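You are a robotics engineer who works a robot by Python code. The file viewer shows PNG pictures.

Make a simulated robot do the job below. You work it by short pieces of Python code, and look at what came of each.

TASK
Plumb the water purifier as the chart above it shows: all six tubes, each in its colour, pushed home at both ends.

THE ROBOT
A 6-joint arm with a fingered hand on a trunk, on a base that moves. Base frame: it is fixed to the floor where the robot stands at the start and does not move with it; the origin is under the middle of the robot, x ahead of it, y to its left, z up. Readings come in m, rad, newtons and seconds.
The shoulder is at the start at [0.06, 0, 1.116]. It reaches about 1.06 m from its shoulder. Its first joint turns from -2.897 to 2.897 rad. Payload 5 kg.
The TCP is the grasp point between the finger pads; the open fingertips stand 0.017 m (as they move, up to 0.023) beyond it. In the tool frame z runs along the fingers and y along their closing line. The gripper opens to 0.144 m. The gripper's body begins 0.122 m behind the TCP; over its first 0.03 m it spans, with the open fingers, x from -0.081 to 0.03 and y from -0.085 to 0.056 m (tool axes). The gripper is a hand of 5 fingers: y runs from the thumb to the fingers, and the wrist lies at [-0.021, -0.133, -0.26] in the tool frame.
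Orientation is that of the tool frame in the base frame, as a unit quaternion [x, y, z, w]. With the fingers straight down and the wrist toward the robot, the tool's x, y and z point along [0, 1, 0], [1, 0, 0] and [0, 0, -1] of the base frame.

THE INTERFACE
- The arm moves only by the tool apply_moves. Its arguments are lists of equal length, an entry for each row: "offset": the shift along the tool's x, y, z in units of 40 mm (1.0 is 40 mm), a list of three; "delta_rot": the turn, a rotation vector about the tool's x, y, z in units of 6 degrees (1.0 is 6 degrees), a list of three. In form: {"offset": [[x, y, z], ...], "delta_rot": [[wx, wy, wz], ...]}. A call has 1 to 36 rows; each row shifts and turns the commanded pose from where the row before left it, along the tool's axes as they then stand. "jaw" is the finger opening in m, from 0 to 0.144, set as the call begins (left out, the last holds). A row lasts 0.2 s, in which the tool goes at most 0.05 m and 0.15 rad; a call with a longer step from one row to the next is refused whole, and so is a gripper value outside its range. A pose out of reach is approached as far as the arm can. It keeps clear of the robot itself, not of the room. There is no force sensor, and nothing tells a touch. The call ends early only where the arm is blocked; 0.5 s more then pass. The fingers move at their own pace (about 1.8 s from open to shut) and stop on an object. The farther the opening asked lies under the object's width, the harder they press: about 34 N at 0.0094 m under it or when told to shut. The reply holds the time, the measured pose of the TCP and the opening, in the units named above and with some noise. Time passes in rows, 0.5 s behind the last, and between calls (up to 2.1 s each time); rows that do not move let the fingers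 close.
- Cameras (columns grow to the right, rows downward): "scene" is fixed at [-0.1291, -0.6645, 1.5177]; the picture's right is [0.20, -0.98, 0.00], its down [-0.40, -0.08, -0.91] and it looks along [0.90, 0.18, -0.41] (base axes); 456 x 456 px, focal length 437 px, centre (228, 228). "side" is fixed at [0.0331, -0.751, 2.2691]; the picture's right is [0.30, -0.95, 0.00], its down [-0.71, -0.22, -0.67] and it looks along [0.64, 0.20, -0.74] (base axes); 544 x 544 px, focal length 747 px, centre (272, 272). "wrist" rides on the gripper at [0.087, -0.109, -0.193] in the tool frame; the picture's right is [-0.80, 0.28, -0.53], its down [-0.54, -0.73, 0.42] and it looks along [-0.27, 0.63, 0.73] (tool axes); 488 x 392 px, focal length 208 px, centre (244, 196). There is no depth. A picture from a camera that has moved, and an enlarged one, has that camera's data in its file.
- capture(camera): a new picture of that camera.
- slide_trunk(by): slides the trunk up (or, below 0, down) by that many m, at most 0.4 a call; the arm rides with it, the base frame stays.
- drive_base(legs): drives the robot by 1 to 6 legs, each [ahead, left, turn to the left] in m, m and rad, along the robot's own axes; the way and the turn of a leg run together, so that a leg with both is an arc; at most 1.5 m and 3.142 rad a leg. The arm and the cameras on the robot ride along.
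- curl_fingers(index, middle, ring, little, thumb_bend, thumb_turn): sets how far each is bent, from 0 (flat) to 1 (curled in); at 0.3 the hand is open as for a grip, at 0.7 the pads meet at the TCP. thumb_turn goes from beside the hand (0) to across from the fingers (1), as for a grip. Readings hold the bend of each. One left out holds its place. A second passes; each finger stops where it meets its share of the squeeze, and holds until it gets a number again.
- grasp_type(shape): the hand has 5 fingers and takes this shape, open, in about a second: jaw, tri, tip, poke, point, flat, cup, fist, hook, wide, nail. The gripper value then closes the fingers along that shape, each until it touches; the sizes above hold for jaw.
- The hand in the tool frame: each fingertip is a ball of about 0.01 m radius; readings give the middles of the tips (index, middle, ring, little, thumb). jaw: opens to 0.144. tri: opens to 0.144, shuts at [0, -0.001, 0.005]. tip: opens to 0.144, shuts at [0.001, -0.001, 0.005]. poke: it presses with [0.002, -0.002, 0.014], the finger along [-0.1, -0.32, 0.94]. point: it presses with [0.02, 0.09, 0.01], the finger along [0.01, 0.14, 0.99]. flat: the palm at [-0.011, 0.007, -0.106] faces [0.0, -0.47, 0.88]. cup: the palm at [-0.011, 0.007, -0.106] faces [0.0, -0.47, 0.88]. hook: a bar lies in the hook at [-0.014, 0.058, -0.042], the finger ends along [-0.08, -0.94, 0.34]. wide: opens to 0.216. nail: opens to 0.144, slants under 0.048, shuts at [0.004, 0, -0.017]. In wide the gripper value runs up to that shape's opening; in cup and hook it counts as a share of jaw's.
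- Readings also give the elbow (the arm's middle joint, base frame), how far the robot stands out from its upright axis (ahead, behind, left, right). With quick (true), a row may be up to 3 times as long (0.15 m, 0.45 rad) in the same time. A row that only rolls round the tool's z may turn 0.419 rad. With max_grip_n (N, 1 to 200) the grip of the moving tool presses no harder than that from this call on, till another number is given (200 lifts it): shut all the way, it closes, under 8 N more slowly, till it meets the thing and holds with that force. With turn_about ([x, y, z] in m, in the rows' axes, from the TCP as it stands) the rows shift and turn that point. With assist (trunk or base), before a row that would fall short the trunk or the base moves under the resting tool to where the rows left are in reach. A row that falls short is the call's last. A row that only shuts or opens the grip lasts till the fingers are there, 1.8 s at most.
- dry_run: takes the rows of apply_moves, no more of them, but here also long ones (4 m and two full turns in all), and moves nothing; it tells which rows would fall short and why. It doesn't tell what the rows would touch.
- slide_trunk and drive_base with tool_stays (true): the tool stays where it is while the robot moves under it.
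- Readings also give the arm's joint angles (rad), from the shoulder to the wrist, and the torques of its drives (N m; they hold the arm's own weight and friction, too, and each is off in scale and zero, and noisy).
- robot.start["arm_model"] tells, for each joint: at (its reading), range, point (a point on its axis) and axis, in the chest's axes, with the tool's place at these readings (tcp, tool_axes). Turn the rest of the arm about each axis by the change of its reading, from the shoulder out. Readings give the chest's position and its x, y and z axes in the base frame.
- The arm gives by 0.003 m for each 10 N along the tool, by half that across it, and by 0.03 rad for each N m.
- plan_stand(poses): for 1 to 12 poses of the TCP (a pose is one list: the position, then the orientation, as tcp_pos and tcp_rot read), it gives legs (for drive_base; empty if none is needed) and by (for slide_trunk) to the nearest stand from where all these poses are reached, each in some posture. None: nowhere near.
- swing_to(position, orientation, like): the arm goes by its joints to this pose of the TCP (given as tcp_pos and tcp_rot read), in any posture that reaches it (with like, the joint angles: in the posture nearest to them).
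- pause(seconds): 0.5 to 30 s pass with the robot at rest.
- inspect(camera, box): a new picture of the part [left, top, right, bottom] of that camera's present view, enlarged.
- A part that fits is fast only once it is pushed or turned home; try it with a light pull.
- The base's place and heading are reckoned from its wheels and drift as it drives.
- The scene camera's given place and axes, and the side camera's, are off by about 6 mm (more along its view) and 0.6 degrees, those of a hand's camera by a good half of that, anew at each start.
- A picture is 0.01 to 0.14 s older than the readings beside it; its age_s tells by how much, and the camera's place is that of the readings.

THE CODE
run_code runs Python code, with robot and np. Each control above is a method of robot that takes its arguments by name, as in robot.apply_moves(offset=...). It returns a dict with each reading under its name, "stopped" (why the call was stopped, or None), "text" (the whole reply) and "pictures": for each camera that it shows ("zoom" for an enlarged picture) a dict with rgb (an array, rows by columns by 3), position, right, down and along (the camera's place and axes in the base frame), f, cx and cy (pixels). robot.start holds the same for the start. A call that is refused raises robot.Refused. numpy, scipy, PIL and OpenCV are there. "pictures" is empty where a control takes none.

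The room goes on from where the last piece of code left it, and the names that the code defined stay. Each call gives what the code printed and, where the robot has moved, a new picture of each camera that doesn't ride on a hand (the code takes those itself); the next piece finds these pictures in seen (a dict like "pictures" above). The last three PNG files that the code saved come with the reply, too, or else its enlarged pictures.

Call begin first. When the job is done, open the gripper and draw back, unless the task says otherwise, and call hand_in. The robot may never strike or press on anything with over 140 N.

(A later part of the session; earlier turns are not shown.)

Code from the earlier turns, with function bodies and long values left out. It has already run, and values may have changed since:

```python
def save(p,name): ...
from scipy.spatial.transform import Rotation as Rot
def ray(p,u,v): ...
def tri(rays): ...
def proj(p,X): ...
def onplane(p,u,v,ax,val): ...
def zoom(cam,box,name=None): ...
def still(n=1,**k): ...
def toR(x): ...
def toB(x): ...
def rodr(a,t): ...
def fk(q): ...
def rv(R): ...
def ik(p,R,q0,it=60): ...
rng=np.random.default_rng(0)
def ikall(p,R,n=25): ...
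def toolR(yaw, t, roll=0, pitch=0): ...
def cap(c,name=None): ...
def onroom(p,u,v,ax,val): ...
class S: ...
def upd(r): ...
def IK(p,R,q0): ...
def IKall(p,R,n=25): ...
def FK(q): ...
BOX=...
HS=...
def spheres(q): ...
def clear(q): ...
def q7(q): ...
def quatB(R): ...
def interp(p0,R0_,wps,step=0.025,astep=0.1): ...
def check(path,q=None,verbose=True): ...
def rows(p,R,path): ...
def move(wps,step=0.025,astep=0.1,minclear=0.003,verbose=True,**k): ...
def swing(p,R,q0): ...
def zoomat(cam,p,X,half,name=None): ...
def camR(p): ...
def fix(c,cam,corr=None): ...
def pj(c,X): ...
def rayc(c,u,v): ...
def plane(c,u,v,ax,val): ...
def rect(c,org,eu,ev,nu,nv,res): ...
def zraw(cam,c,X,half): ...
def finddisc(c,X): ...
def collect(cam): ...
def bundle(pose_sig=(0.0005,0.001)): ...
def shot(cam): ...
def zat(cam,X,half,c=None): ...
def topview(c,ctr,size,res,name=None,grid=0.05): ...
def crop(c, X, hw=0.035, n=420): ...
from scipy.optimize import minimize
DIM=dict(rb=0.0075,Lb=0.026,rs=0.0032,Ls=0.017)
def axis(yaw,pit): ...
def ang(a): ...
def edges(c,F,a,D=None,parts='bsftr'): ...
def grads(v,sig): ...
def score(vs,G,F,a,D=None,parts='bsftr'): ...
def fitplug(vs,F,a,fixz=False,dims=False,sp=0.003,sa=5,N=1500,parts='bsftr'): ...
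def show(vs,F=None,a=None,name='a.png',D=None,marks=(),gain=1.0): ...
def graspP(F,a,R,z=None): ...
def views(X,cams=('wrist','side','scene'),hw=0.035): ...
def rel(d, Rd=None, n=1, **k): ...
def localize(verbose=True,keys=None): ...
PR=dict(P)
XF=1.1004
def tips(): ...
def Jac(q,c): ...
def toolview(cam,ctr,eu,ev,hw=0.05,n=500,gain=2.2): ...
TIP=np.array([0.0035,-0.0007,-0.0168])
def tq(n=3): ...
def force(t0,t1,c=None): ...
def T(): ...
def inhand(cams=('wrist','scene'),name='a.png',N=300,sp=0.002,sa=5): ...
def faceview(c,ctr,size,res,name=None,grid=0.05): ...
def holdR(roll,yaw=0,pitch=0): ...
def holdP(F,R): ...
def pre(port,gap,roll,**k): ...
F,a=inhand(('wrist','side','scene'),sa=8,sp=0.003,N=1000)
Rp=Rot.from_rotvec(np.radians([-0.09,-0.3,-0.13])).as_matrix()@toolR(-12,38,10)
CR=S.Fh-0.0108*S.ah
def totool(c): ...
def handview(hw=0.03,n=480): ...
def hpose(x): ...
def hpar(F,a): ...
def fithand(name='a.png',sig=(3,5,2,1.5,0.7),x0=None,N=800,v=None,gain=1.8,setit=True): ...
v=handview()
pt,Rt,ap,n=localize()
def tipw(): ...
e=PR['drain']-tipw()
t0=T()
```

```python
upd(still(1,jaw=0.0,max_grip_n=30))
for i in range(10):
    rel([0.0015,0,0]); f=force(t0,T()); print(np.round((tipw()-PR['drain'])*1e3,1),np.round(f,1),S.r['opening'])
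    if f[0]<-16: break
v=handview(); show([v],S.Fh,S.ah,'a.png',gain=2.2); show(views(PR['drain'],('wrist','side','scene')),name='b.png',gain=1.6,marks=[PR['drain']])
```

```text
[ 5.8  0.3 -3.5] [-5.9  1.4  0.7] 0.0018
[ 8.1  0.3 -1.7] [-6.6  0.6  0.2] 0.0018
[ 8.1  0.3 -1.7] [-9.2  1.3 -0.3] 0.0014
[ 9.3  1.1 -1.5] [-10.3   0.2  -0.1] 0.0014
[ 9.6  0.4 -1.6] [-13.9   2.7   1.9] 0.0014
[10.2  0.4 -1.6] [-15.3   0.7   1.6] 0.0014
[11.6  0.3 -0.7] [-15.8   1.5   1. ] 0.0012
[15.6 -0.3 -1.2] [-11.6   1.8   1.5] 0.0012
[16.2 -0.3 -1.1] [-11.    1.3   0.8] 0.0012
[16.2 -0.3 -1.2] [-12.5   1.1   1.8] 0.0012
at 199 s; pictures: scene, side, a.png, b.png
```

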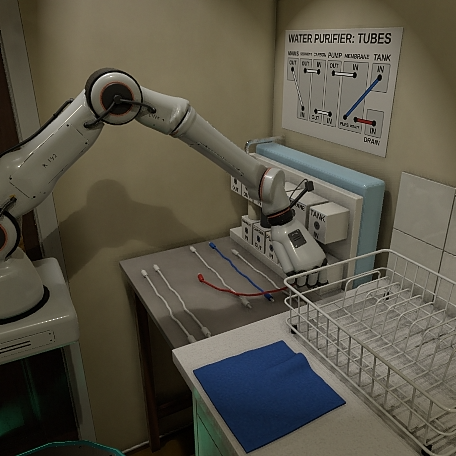

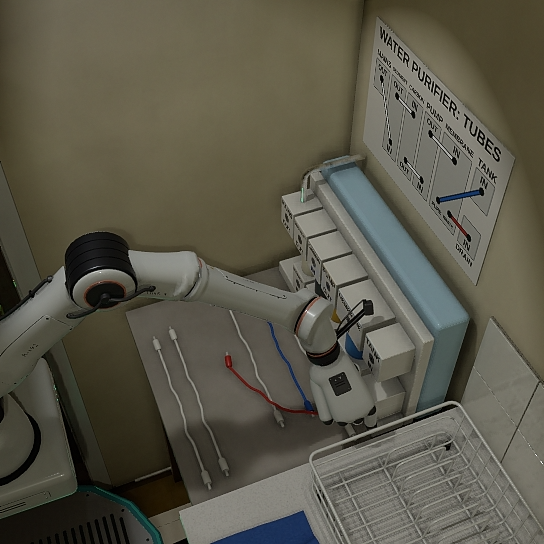

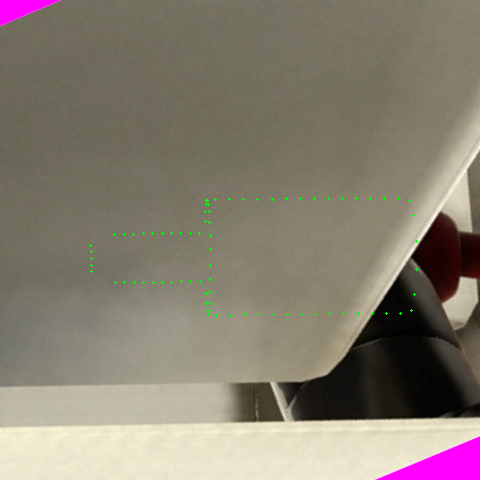

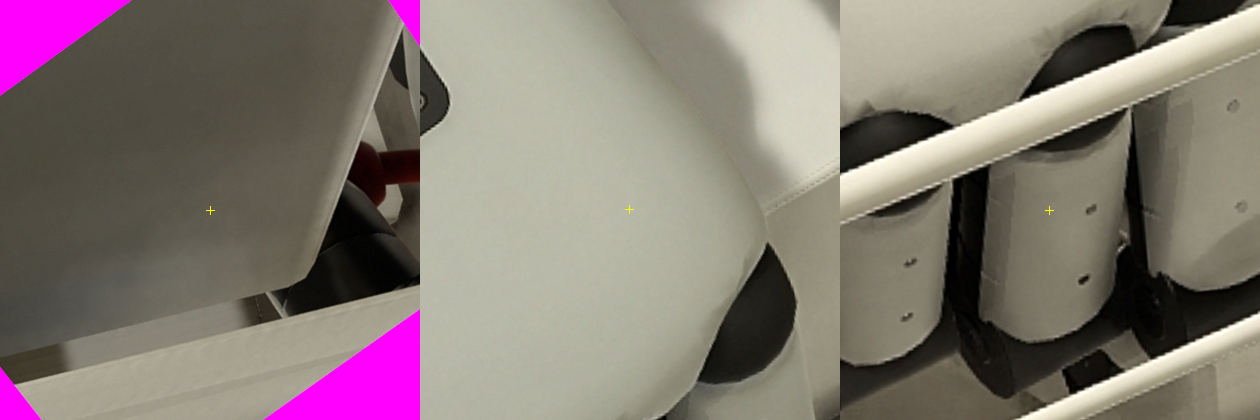

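```python
for i in range(4):
    rel([0.0015,0,0]); f=force(t0,T()); print(np.round((tipw()-PR['drain'])*1e3,1),np.round(f,1),S.r['opening'])
    if f[0]<-19: break
print('back')
for i in range(10):
    rel([-0.002,0,0]); f=force(t0,T()); print(np.round((tipw()-PR['drain'])*1e3,1),np.round(f,1),S.r['opening'])
    if f[0]>5: break
v=handview(); show([v],S.Fh,S.ah,'a.png',gain=2.2)
```

```text
[18.  -0.5 -0.9] [-16.5   1.9   1.9] 0.0013
[18.  -0.5 -1.4] [-18.3   2.9   1.7] 0.0019
[18.4 -0.6 -1.4] [-19.2   2.6   1.4] 0.002
back
[18.3 -0.5 -1.3] [-14.8   2.9   2.6] 0.0022
[18.3 -0.6 -1.3] [-11.8   3.5   2.8] 0.0022
[18.2 -0.6 -1.3] [-5.6  2.5  1.1] 0.0021
[18.1 -0.5 -1.3] [-2.9  0.2  1.3] 0.0021
[17.6 -0.5 -1.1] [1.3 0.  0.9] 0.0019
[17.3 -0.9 -1.3] [ 7.7 -0.3  0.5] 0.0016
at 203 s; pictures: scene, side, a.png
```

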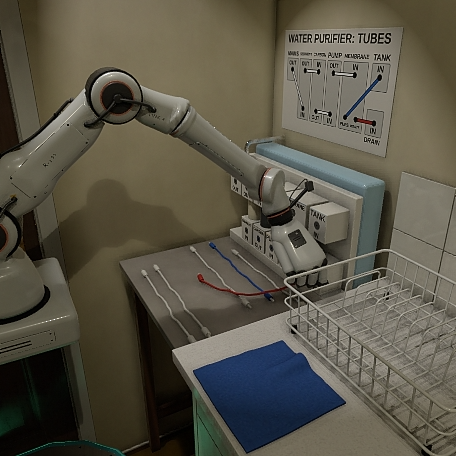

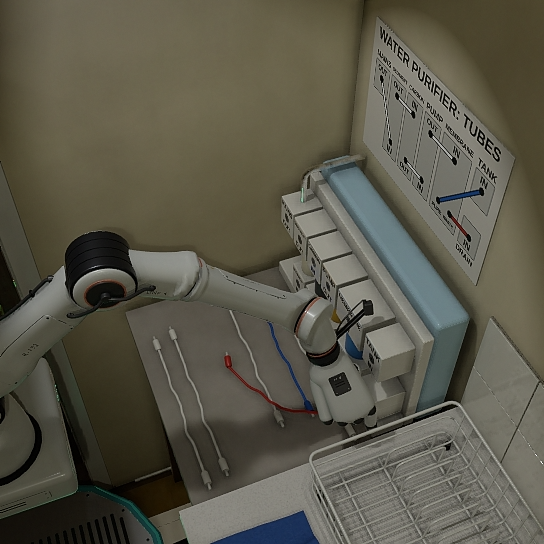

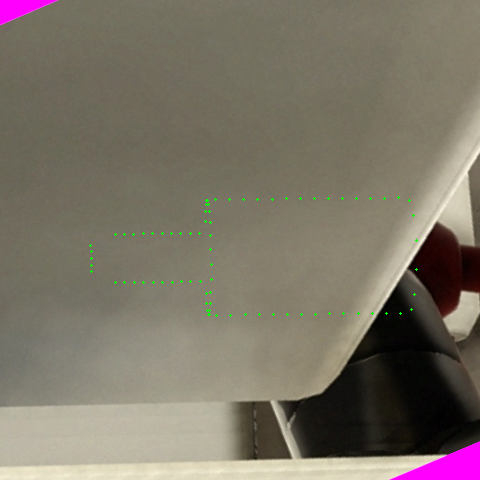

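```python
rel([0.0015,0,0]); upd(still(1,jaw=0.03)); upd(still(3)); print(S.r['opening'])
rel([-0.012,0,0.0],n=2); rel([-0.02,0.0,0.04],n=4)
move([([0.99,0.36,1.0],toolR(10,35,0))],step=0.02)
def portcheck(port,cams=('wrist','side','scene'),name='a.png',fit=True):
    X=PR[port]; vs=views(X-[0.01,0,0],cams)
    F,a,_,s=fitplug(vs,X-[0.001,0,0],axis(0,0),N=300,sp=0.002,sa=2,parts='bfr') if fit else (X,axis(0,0),0,0)
    print(port,'face rel port mm',np.round((F-X)*1e3,1),np.round(ang(a),1),'score %.2f'%s); show(vs,None,None,name,gain=1.6,marks=[X,X-[0.028,0,0]])
portcheck('drain')
z=fix(camR(zoom('side',[120,255,390,525])),'side'); topview(z,[0.92,0.47,0.857],0.64,0.0008,'b.png');
```

```text
0.0314
path 7 worst (0.044, 'idx1', 'blocks', 0) maxjump 0.16 limit margin 0.24 qend [-0.16  0.3   2.18  1.81 -0.74  0.11]
at [0.9914 0.3585 1.0009] err mm [ 1.4 -1.5  0.9] deg [ 0.03 -0.25  0.1 ] open 0.0314
drain face rel port mm [0.9 0.2 0.2] [0.2 2. ] score 0.81
at 210 s; pictures: scene, side, a.png, b.png
```

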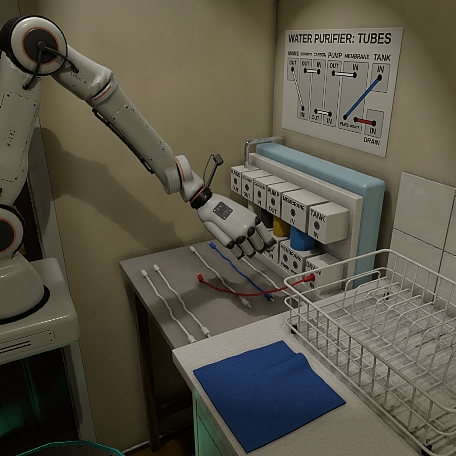

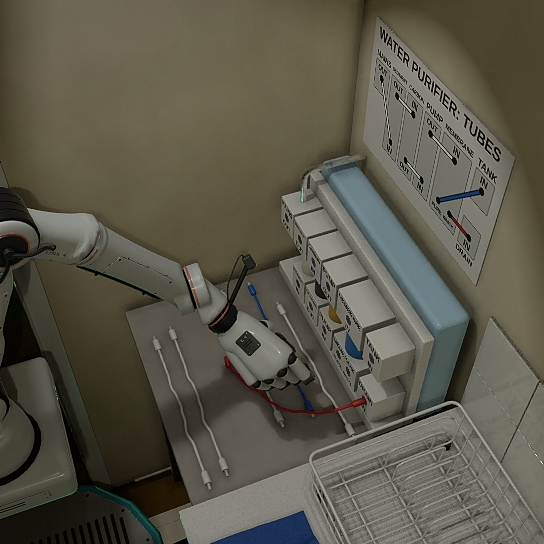

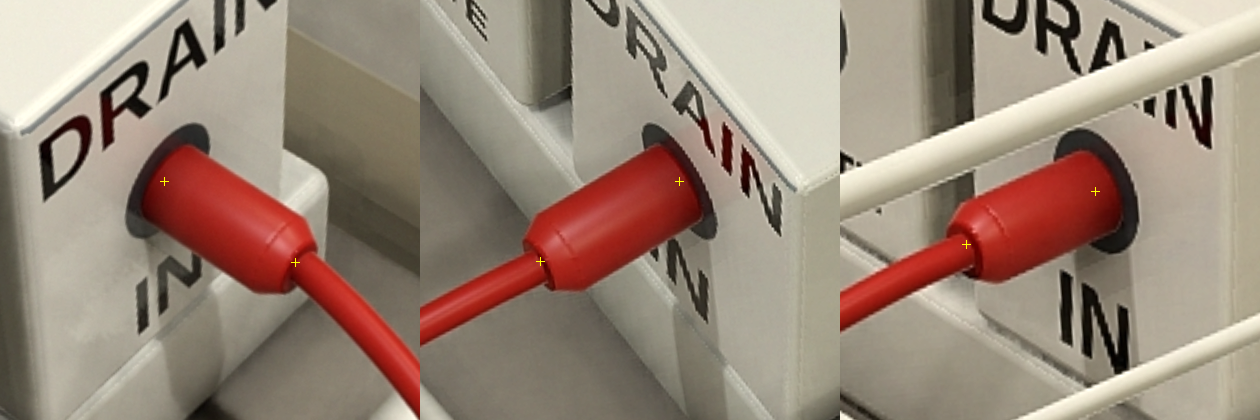

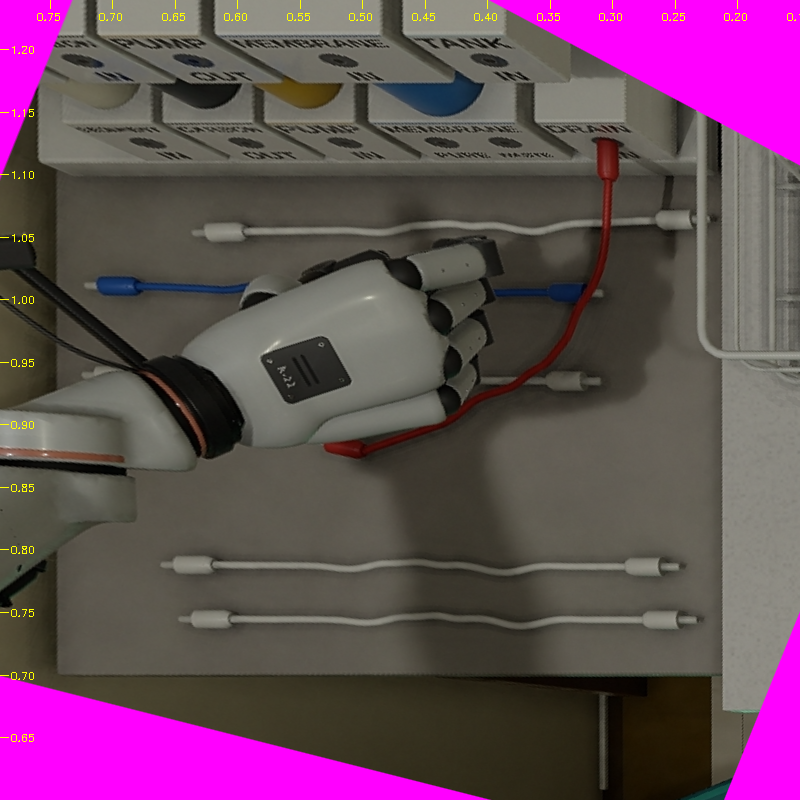

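```python
SG=0.016; ZA=0.8578
def findplug(F0,yaw0,cams=('side','scene'),sp=0.005,sa=10,N=1500,name='a.png'):
    F0=np.array([F0[0],F0[1],ZA]); vs=views(F0-0.006*axis(yaw0,0),cams,hw=0.04)
    F,a,_,s=fitplug(vs,F0,axis(yaw0,1),fixz=True,N=N,sp=sp,sa=sa)
    F,a,_,s=fitplug(vs,F,a,N=100,sp=0.001,sa=2)
    print('plug',F,np.round(ang(a),1),'score %.2f'%s); show(vs,F,a,name,gain=1.5); return F,a
move([([0.95,0.50,0.95],toolR(40,40,0)),([0.90,0.57,0.96],toolR(70,35,0))],step=0.02)
F,a=findplug([0.883,0.53],78,('wrist','scene'))
```

```text
path 14 worst (0.1, 'curl2', 'table', 7) maxjump 0.18 limit margin 0.13 qend [-0.19  0.24  2.43 -0.12 -0.46  1.12]
at [0.8976 0.5708 0.9596] err mm [-2.4  0.8 -0.4] deg [-0.24  0.17  0.06] open 0.0314
plug [0.8873 0.5303 0.8544] [77.5  1.2] score 0.38
at 213 s; pictures: scene, side, a.png
```

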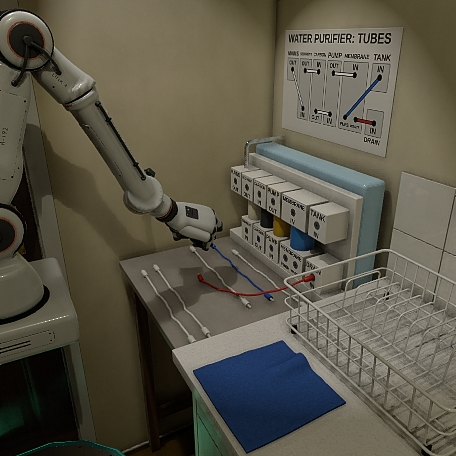

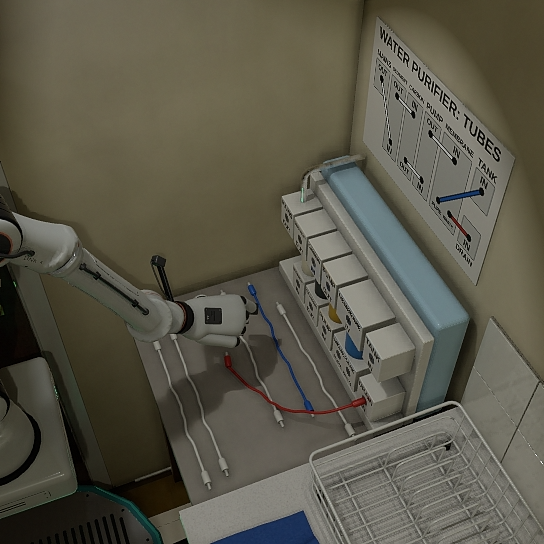

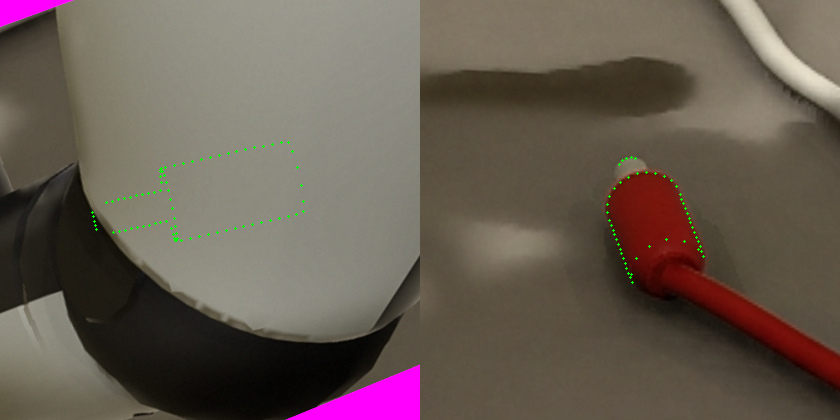

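```python
F,a=findplug([0.883,0.527],77,name='b.png',sp=0.004,sa=5,N=800)
def hover(F,a,t=30,z=0.871,roll=0,via=(),minclear=0.003):
    y=ang(a)[0]; R=toolR(y,t,roll); ah=axis(y,0)
    move(list(via)+[(graspP(F,ah,R,z+0.03),R)],step=0.02,astep=0.08,jaw=0.029,minclear=minclear,verbose=bool(via))
    move([(graspP(F,ah,R,z),R)],step=0.012,minclear=minclear)
    v=views(F-0.008*a,('wrist',)); F2,a2,_,s=fitplug(v,np.r_[F[:2],ZA],axis(y,1),fixz=True,N=400,sp=0.002,sa=3)
    print('wrist sees',F2,np.round(ang(a2),1),'score %.2f'%s,'diff',np.round((F2-F)*1e3,1))
    v+=views(F-0.008*a,('scene',)); show(v,F2,a2,'a.png',gain=1.6,marks=tips()); return F2,a2
F,a=hover(F,a)
```

```text
plug [0.885  0.5251 0.8578] [77.6 -0.1] score 0.87
path 3 worst (0.015, 'idx1', 'table', 2) maxjump 0.04 limit margin 0.16 qend [-0.01  0.53  2.39 -0.29 -0.71  1.08]
at [0.8818 0.5128 0.8531] err mm [-1.6 -1.8 -1.6] deg [-0.14 -0.13  0.08] open 0.0282
wrist sees [0.8848 0.5255 0.8578] [78.6  1. ] score 0.83 diff [-0.2  0.5  0. ]
at 216 s; pictures: scene, side, b.png, a.png
```

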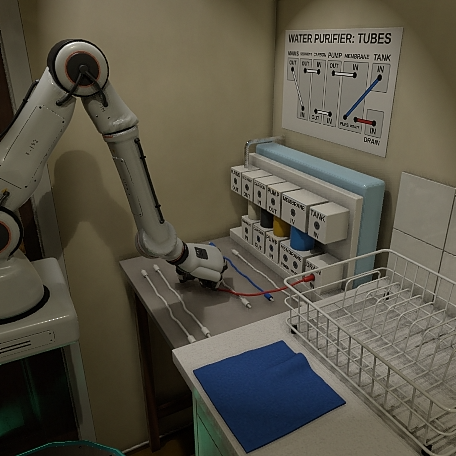

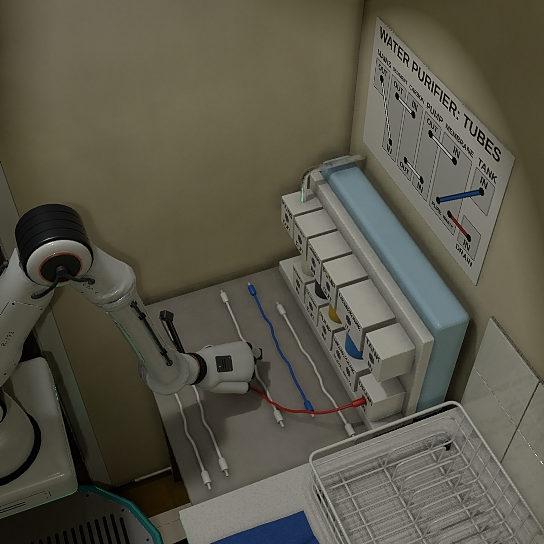

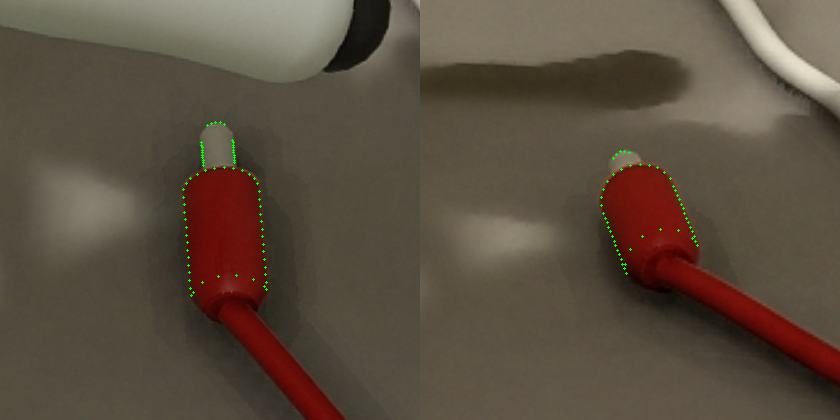

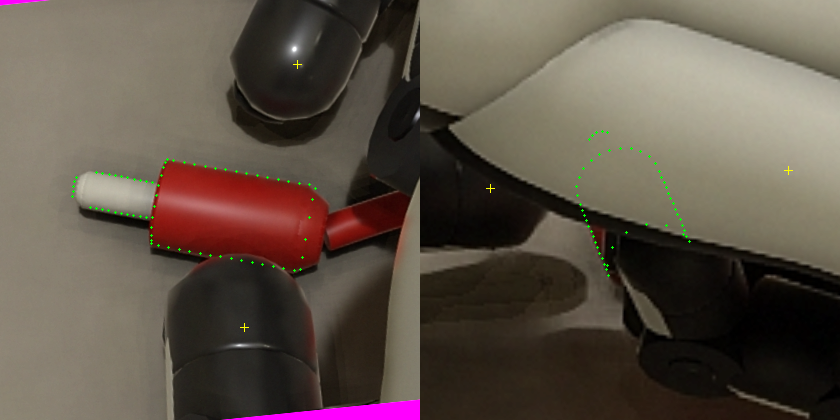

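```python
def tipmid(): return S.p+S.R@TIP
def touchdown(F,a,zmin=0.8605):
    ah=axis(ang(a)[0],0); e=F-SG*ah-tipmid(); e[2]=0.8675-tipmid()[2]; rel(e); 
    rel([0,0,-0.001]); t0=T()
    for i in range(12):
        rel([0,0,-0.001]); f=force(t0,T())
        if f[2]>3 and tipmid()[2]<0.8645 or f[2]>7 or tipmid()[2]<zmin: break
    print('down',i,tipmid(),np.round(f,1),'xy err',np.round((tipmid()-(F-SG*ah))[:2]*1e3,1))
def seat(lift=0.02,t=30,gs=(10,15,20,26)):
    upd(still(1,jaw=0.0,max_grip_n=5)); upd(still(4)); o=[S.r['opening']]
    rel([0,0,lift],n=4); o.append(S.r['opening'])
    for g in gs:
        upd(still(8,jaw=0.0,max_grip_n=g)); o.append(S.r['opening'])
    print('openings',o)
    return fithand(x0=[14,t-4,0,0,0],sig=(3,6,2,1.5,1.0))
touchdown(F,a); seat()
```

```text
down 5 [0.8824 0.5104 0.8619] [-0.9 -1.1  4.5] xy err [0.7 0.5]
openings [0.0081, 0.0066, 0.0073, 0.0068, 0.0053, 0.0036]
hand fit s,tilt,side,dy,dz [11.7 23.4 -3.1  0.6  0.7] score 0.64 open 0.0036
at 230 s; pictures: scene, side, a.png
```

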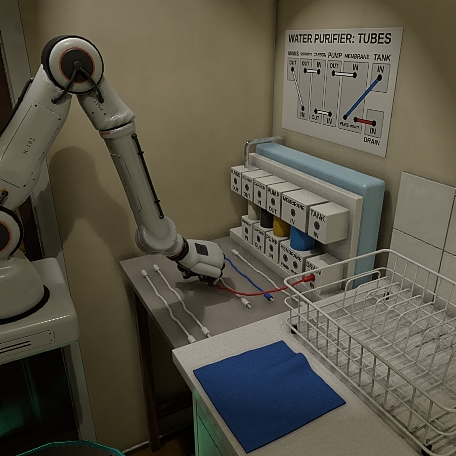

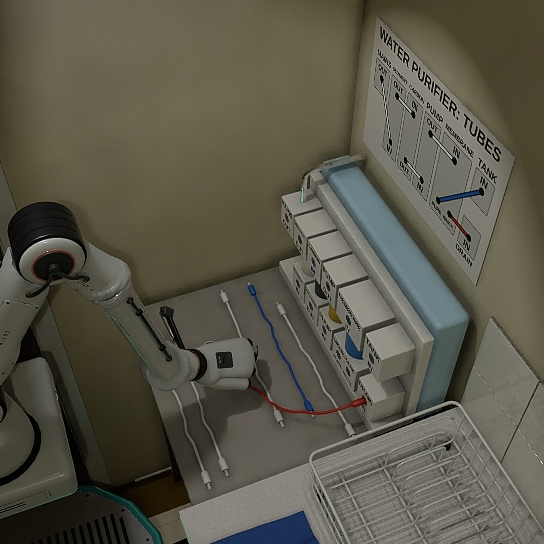

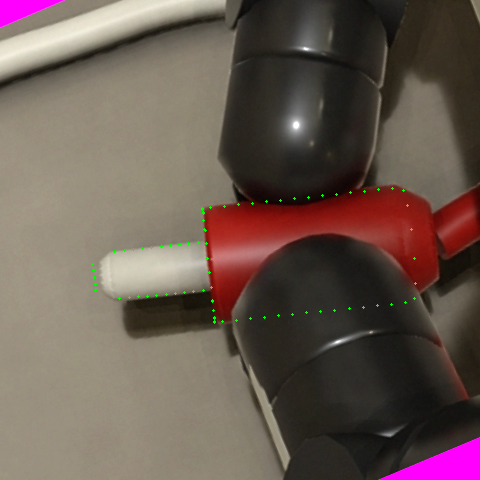

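```python
upd(still(1,jaw=0.0,max_grip_n=22))
move([([0.92,0.48,0.92],toolR(60,38)),([0.98,0.44,0.94],toolR(25,40)),([1.03,0.40,0.95],toolR(-10,32))],step=0.012,astep=0.05)
fithand('b.png'); inhand(('wrist','side','scene'),sa=5,sp=0.002,N=600); print(np.round(hpar(S.Fh,S.ah),1))
```

```text
path 33 worst (0.034, 'th1', 'table', 0) maxjump 0.11 limit margin 0.13 qend [-0.31  0.63  1.78  2.35 -1.13  0.17]
at [1.0318 0.4033 0.9513] err mm [1.8 3.3 1.3] deg [-0.39  0.16  0.34] open 0.0038
hand fit s,tilt,side,dy,dz [10.2 22.  -0.9 -0.8  0.9] score 0.64 open 0.0038
F [1.0409 0.4047 0.9608] yaw/pitch [-10.7  11.7] score 0.50 | tilt 20.2 side 1.1 grip at s=-11.5 off [ 3.1  0.5 -8.4] open 0.0038
[10.8 20.2  1.1 -0.7  2. ]
at 238 s; pictures: scene, side, b.png, a.png
```

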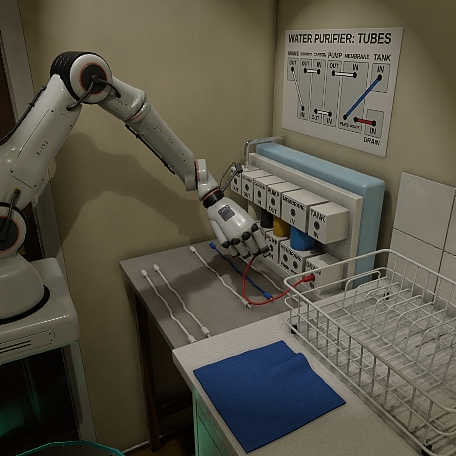

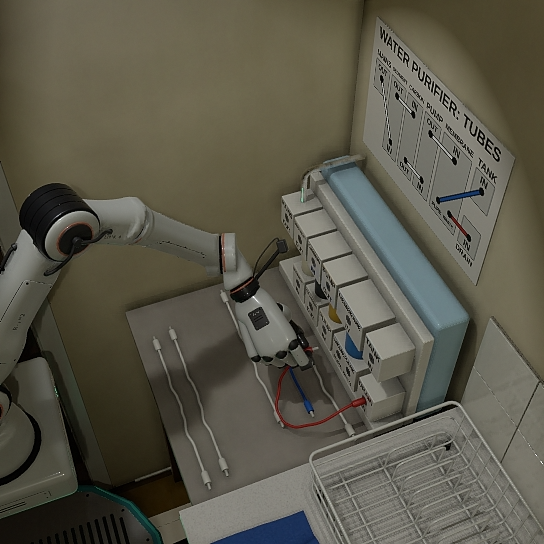

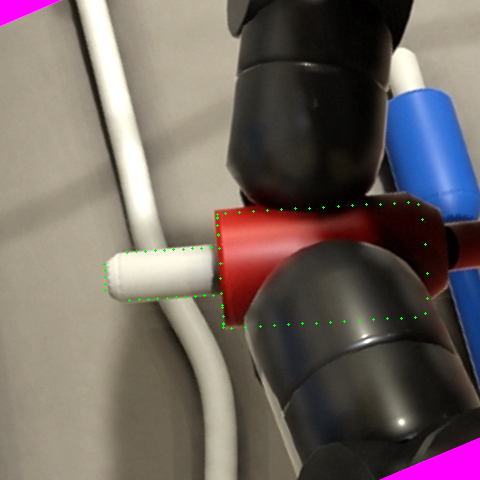

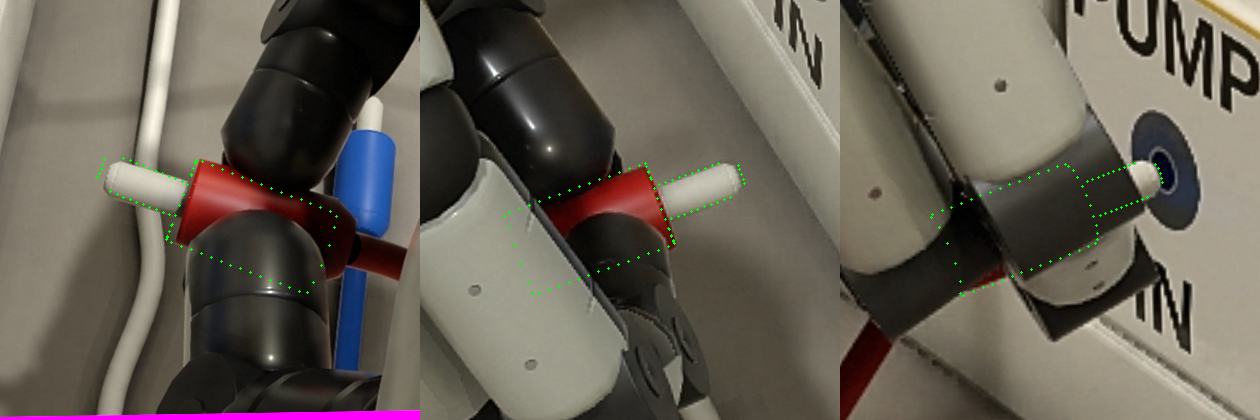

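```python
def putdown(F,yaw,via=()):
    R=holdR(0,yaw); p=holdP([F[0],F[1],ZA+0.0015],R)
    move(list(via)+[(p+[0,0,0.03],R)],step=0.012,astep=0.05); move([(p,R)],step=0.008,minclear=0.0)
    upd(still(1,jaw=0.03)); upd(still(3)); rel([0,0,0.05],n=4)
fithand(None)
putdown([0.865,0.485],82,via=[([0.98,0.43,0.94],toolR(25,40)),([0.91,0.46,0.92],toolR(60,38))])
move([([0.95,0.55,0.96],toolR(85,32))],step=0.02)
z=fix(camR(zoom('side',[120,255,390,525])),'side'); topview(z,[0.92,0.47,0.857],0.64,0.0008,'b.png');
```

```text
hand fit s,tilt,side,dy,dz [ 9.8 21.9 -0.8 -0.2  2.1] score 0.64 open 0.0038
path 36 worst (0.044, 'idx1', 'table', 35) maxjump 0.12 limit margin 0.10 qend [ 0.05  0.37  2.44 -0.46 -0.51  0.99]
at [0.8667 0.4746 0.8818] err mm [ 0.4 -0.8 -0. ] deg [ 0.31  0.26 -0.12] open 0.0041
path 4 worst (0.014, 'idx1', 'table', 3) maxjump 0.03 limit margin 0.14 qend [ 0.04  0.48  2.42 -0.35 -0.59  0.92]
at [0.8667 0.4765 0.851 ] err mm [ 0.4  1.1 -0.8] deg [ 0.22 -0.22 -0.1 ] open 0.0042
path 7 worst (0.072, 'idx1', 'table', 0) maxjump 0.10 limit margin 0.15 qend [-0.03  0.37  2.19 -1.01 -0.47  1.66]
at [0.9503 0.5506 0.9584] err mm [ 0.3  0.6 -1.6] deg [-0.56  0.23  0.25] open 0.0302
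at 252 s; pictures: scene, side, b.png
```

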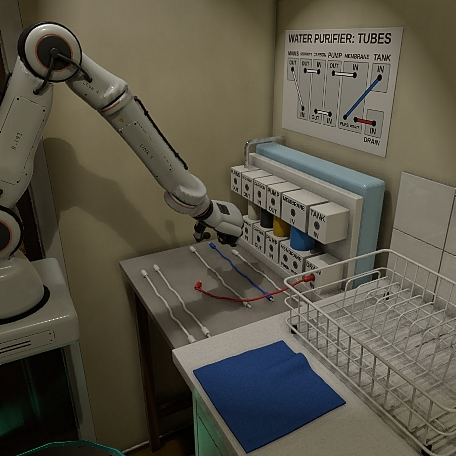

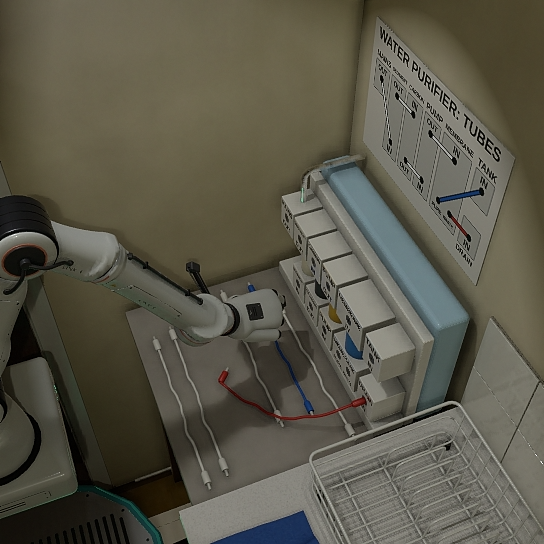

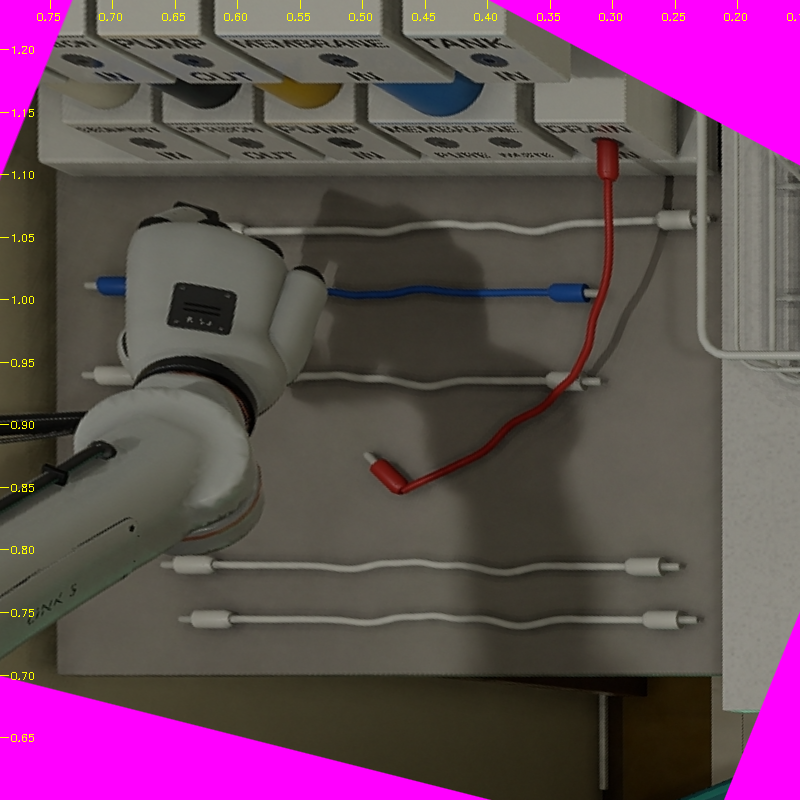

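```python
SG=0.018
F,a=findplug([1.012,0.714],88,('wrist','scene'),name='b.png',sp=0.003,sa=4,N=800)
F,a=hover(F,a,t=28)
```

```text
plug [1.0111 0.7061 0.8577] [89.6  2.5] score 0.81
path 3 worst (0.016, 'idx1', 'table', 2) maxjump 0.03 limit margin 0.72 qend [-0.31  0.76  1.83 -0.59 -0.33  1.28]
at [1.0137 0.6929 0.8574] err mm [ 1.9 -0.   2.9] deg [ 0.04 -0.25  0.08] open 0.0295
wrist sees [1.0109 0.7068 0.8578] [89.9  1. ] score 0.77 diff [-0.3  0.7  0.1]
at 255 s; pictures: scene, side, b.png, a.png
```

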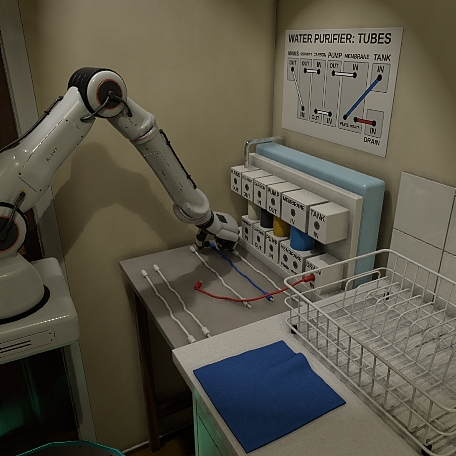

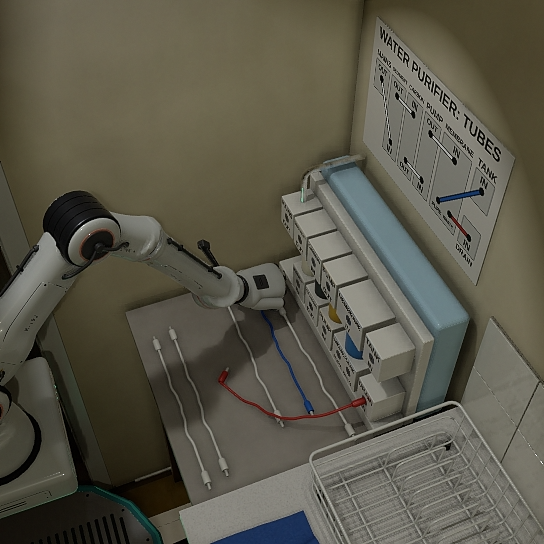

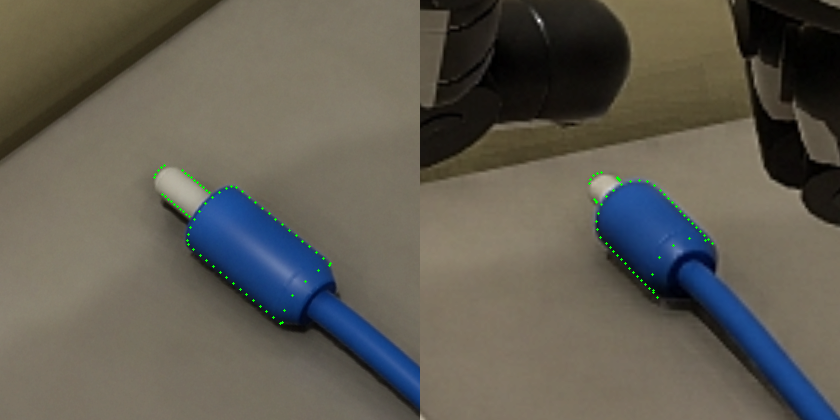

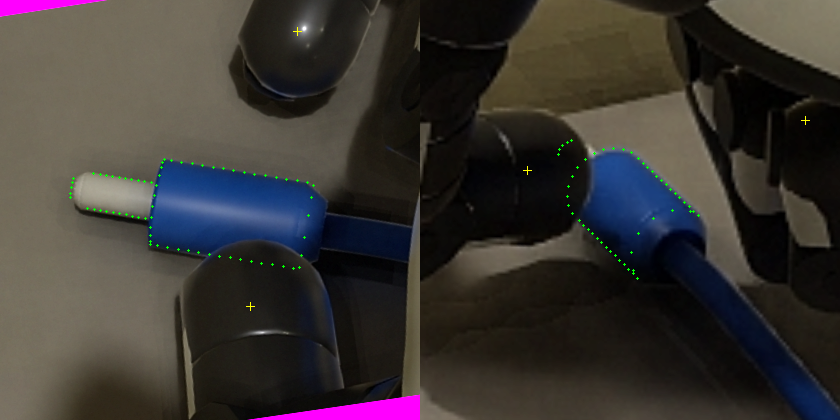

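```python
touchdown(F,a); seat(t=28)
```

```text
down 4 [1.0073 0.6871 0.8618] [-0.4  0.   3.3] xy err [-3.5 -1.7]
openings [0.009, 0.0091, 0.0081, 0.0075, 0.0074, 0.0064]
hand fit s,tilt,side,dy,dz [19.3 21.6 -3.3  1.7  0.2] score 0.72 open 0.0064
at 270 s; pictures: scene, side, a.png
```

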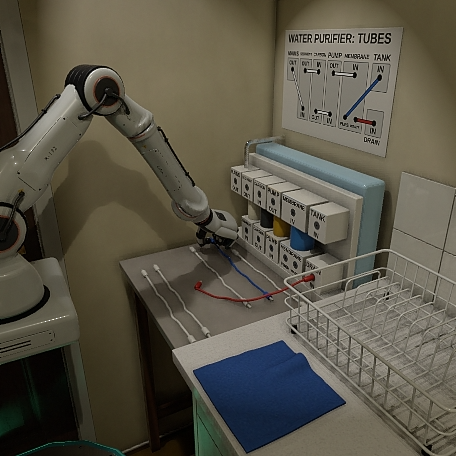

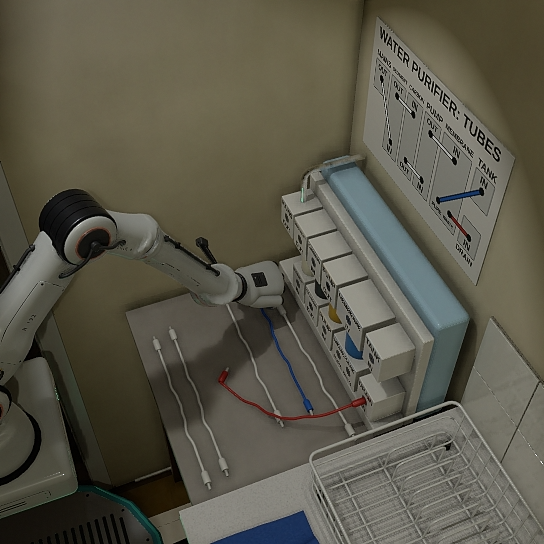

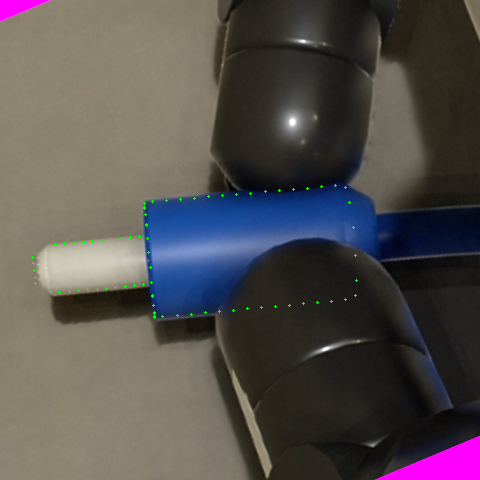

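```python
for i in range(3):
    upd(still(10,jaw=0.0,max_grip_n=30)); print(S.r['opening'],S.r['fingertips'][0],S.r['fingertips'][4])
fithand('b.png')
wps=[([1.0,0.68,0.92],toolR(90,38)),([0.99,0.62,1.05],toolR(88,52)),([0.98,0.56,1.21],toolR(84,65))]
check(interp(S.p,S.R,wps,0.015,0.06))
```

```text
0.0055 [0.0045, 0.0112, -0.0158] [0.0043, -0.0167, -0.0173]
0.0055 [0.0045, 0.0112, -0.0158] [0.0043, -0.0167, -0.0173]
0.0055 [0.0045, 0.0112, -0.0158] [0.0043, -0.0167, -0.0173]
hand fit s,tilt,side,dy,dz [19.2 20.9 -1.9  0.8  0.3] score 0.72 open 0.0055
path 26 worst (0.031, 'idx2', 'blocks', 0) maxjump 0.10 limit margin 0.44 qend [ 0.15  0.16  2.06 -1.2  -1.    2.56]
at 276 s; pictures: scene, side, b.png
```

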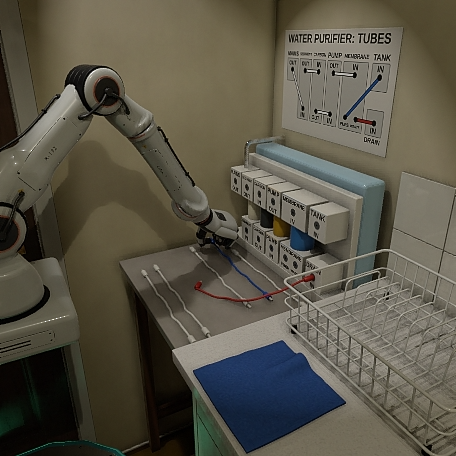

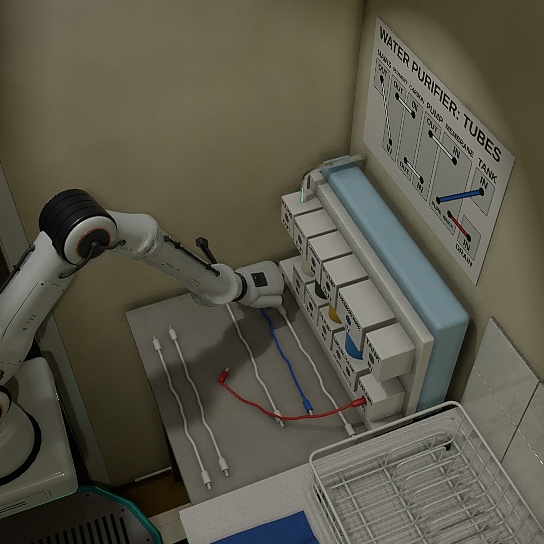

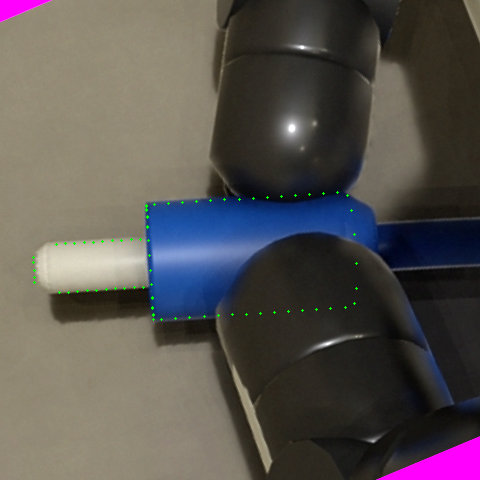

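```python
upd(still(1,jaw=0.0,max_grip_n=22))
move(wps,step=0.015,astep=0.06)
move([([0.98,0.60,1.228],toolR(50,68,10)),([0.975,0.60,1.228],toolR(20,65,30))],step=0.015,astep=0.05,minclear=0.03)
upd(robot.pause(seconds=1.0)); fithand('a.png')
zoom('scene',[110,120,330,340],'b.png');
```

```text
path 26 worst (0.031, 'idx2', 'blocks', 0) maxjump 0.10 limit margin 0.44 qend [ 0.15  0.16  2.06 -1.2  -1.    2.56]
at [0.9811 0.5577 1.2128] err mm [ 1.1 -2.3  2.8] deg [-0.09  0.23  0.11] open 0.0045
path 26 worst (0.112, 'th1', 'wall', 25) maxjump 0.33 limit margin 0.27 qend [-0.51 -0.09  2.15  2.16 -0.61  0.28]
at [0.974  0.5999 1.2262] err mm [-1.  -0.1 -1.8] deg [-0.01 -0.26 -0.13] open 0.0043
hand fit s,tilt,side,dy,dz [18.2 20.4 -1.3 -0.4  0.6] score 0.67 open 0.0043
at 290 s; pictures: scene, side, a.png, b.png
```

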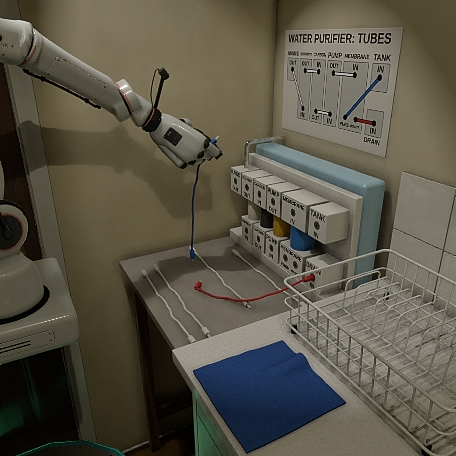

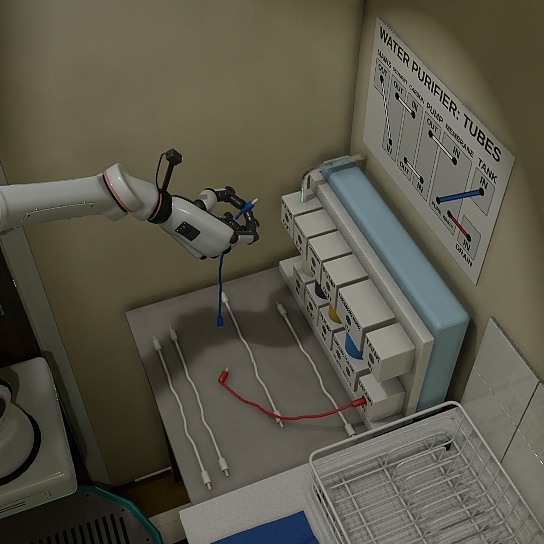

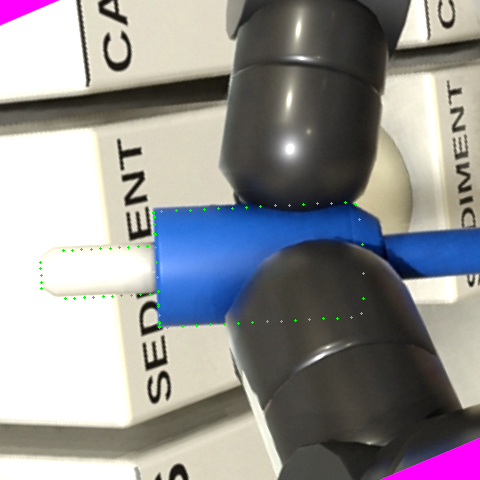

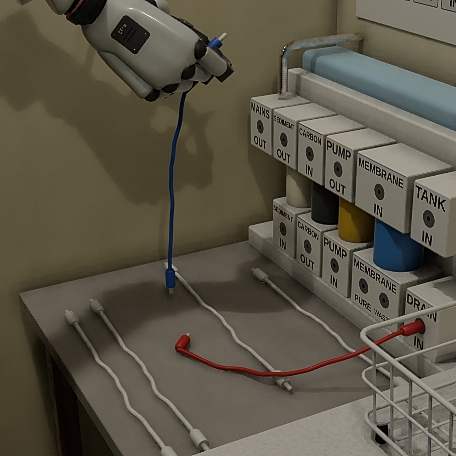

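```python
move([([0.98,0.56,1.19],toolR(10,62,30)),([1.01,0.45,1.13],toolR(-10,52,20)),([1.03,0.37,1.03],toolR(-15,42,10)),([1.03,0.38,0.96],toolR(-15,33,5))],step=0.012,astep=0.05,minclear=0.03)
fithand('b.png'); inhand(('wrist','side','scene'),sa=5,sp=0.002,N=600); print(np.round(hpar(S.Fh,S.ah),1))
```

```text
path 33 worst (0.057, 'th1', 'blocks', 32) maxjump 0.03 limit margin 0.40 qend [-0.26  0.59  1.79  2.41 -1.09  0.17]
at [1.0303 0.3821 0.9569] err mm [ 0.3  2.1 -3.1] deg [0.46 0.17 0.22] open 0.0045
hand fit s,tilt,side,dy,dz [17.4 19.3  0.7  2.2  0.4] score 0.69 open 0.0045
F [1.0435 0.3788 0.9719] yaw/pitch [-14.9  14. ] score 0.66 | tilt 18.8 side -1.2 grip at s=-17.6 off [ 1.8 -1.4 -5.3] open 0.0045
[18.1 18.8 -1.2  1.2 -1.9]
at 297 s; pictures: scene, side, b.png, a.png
```

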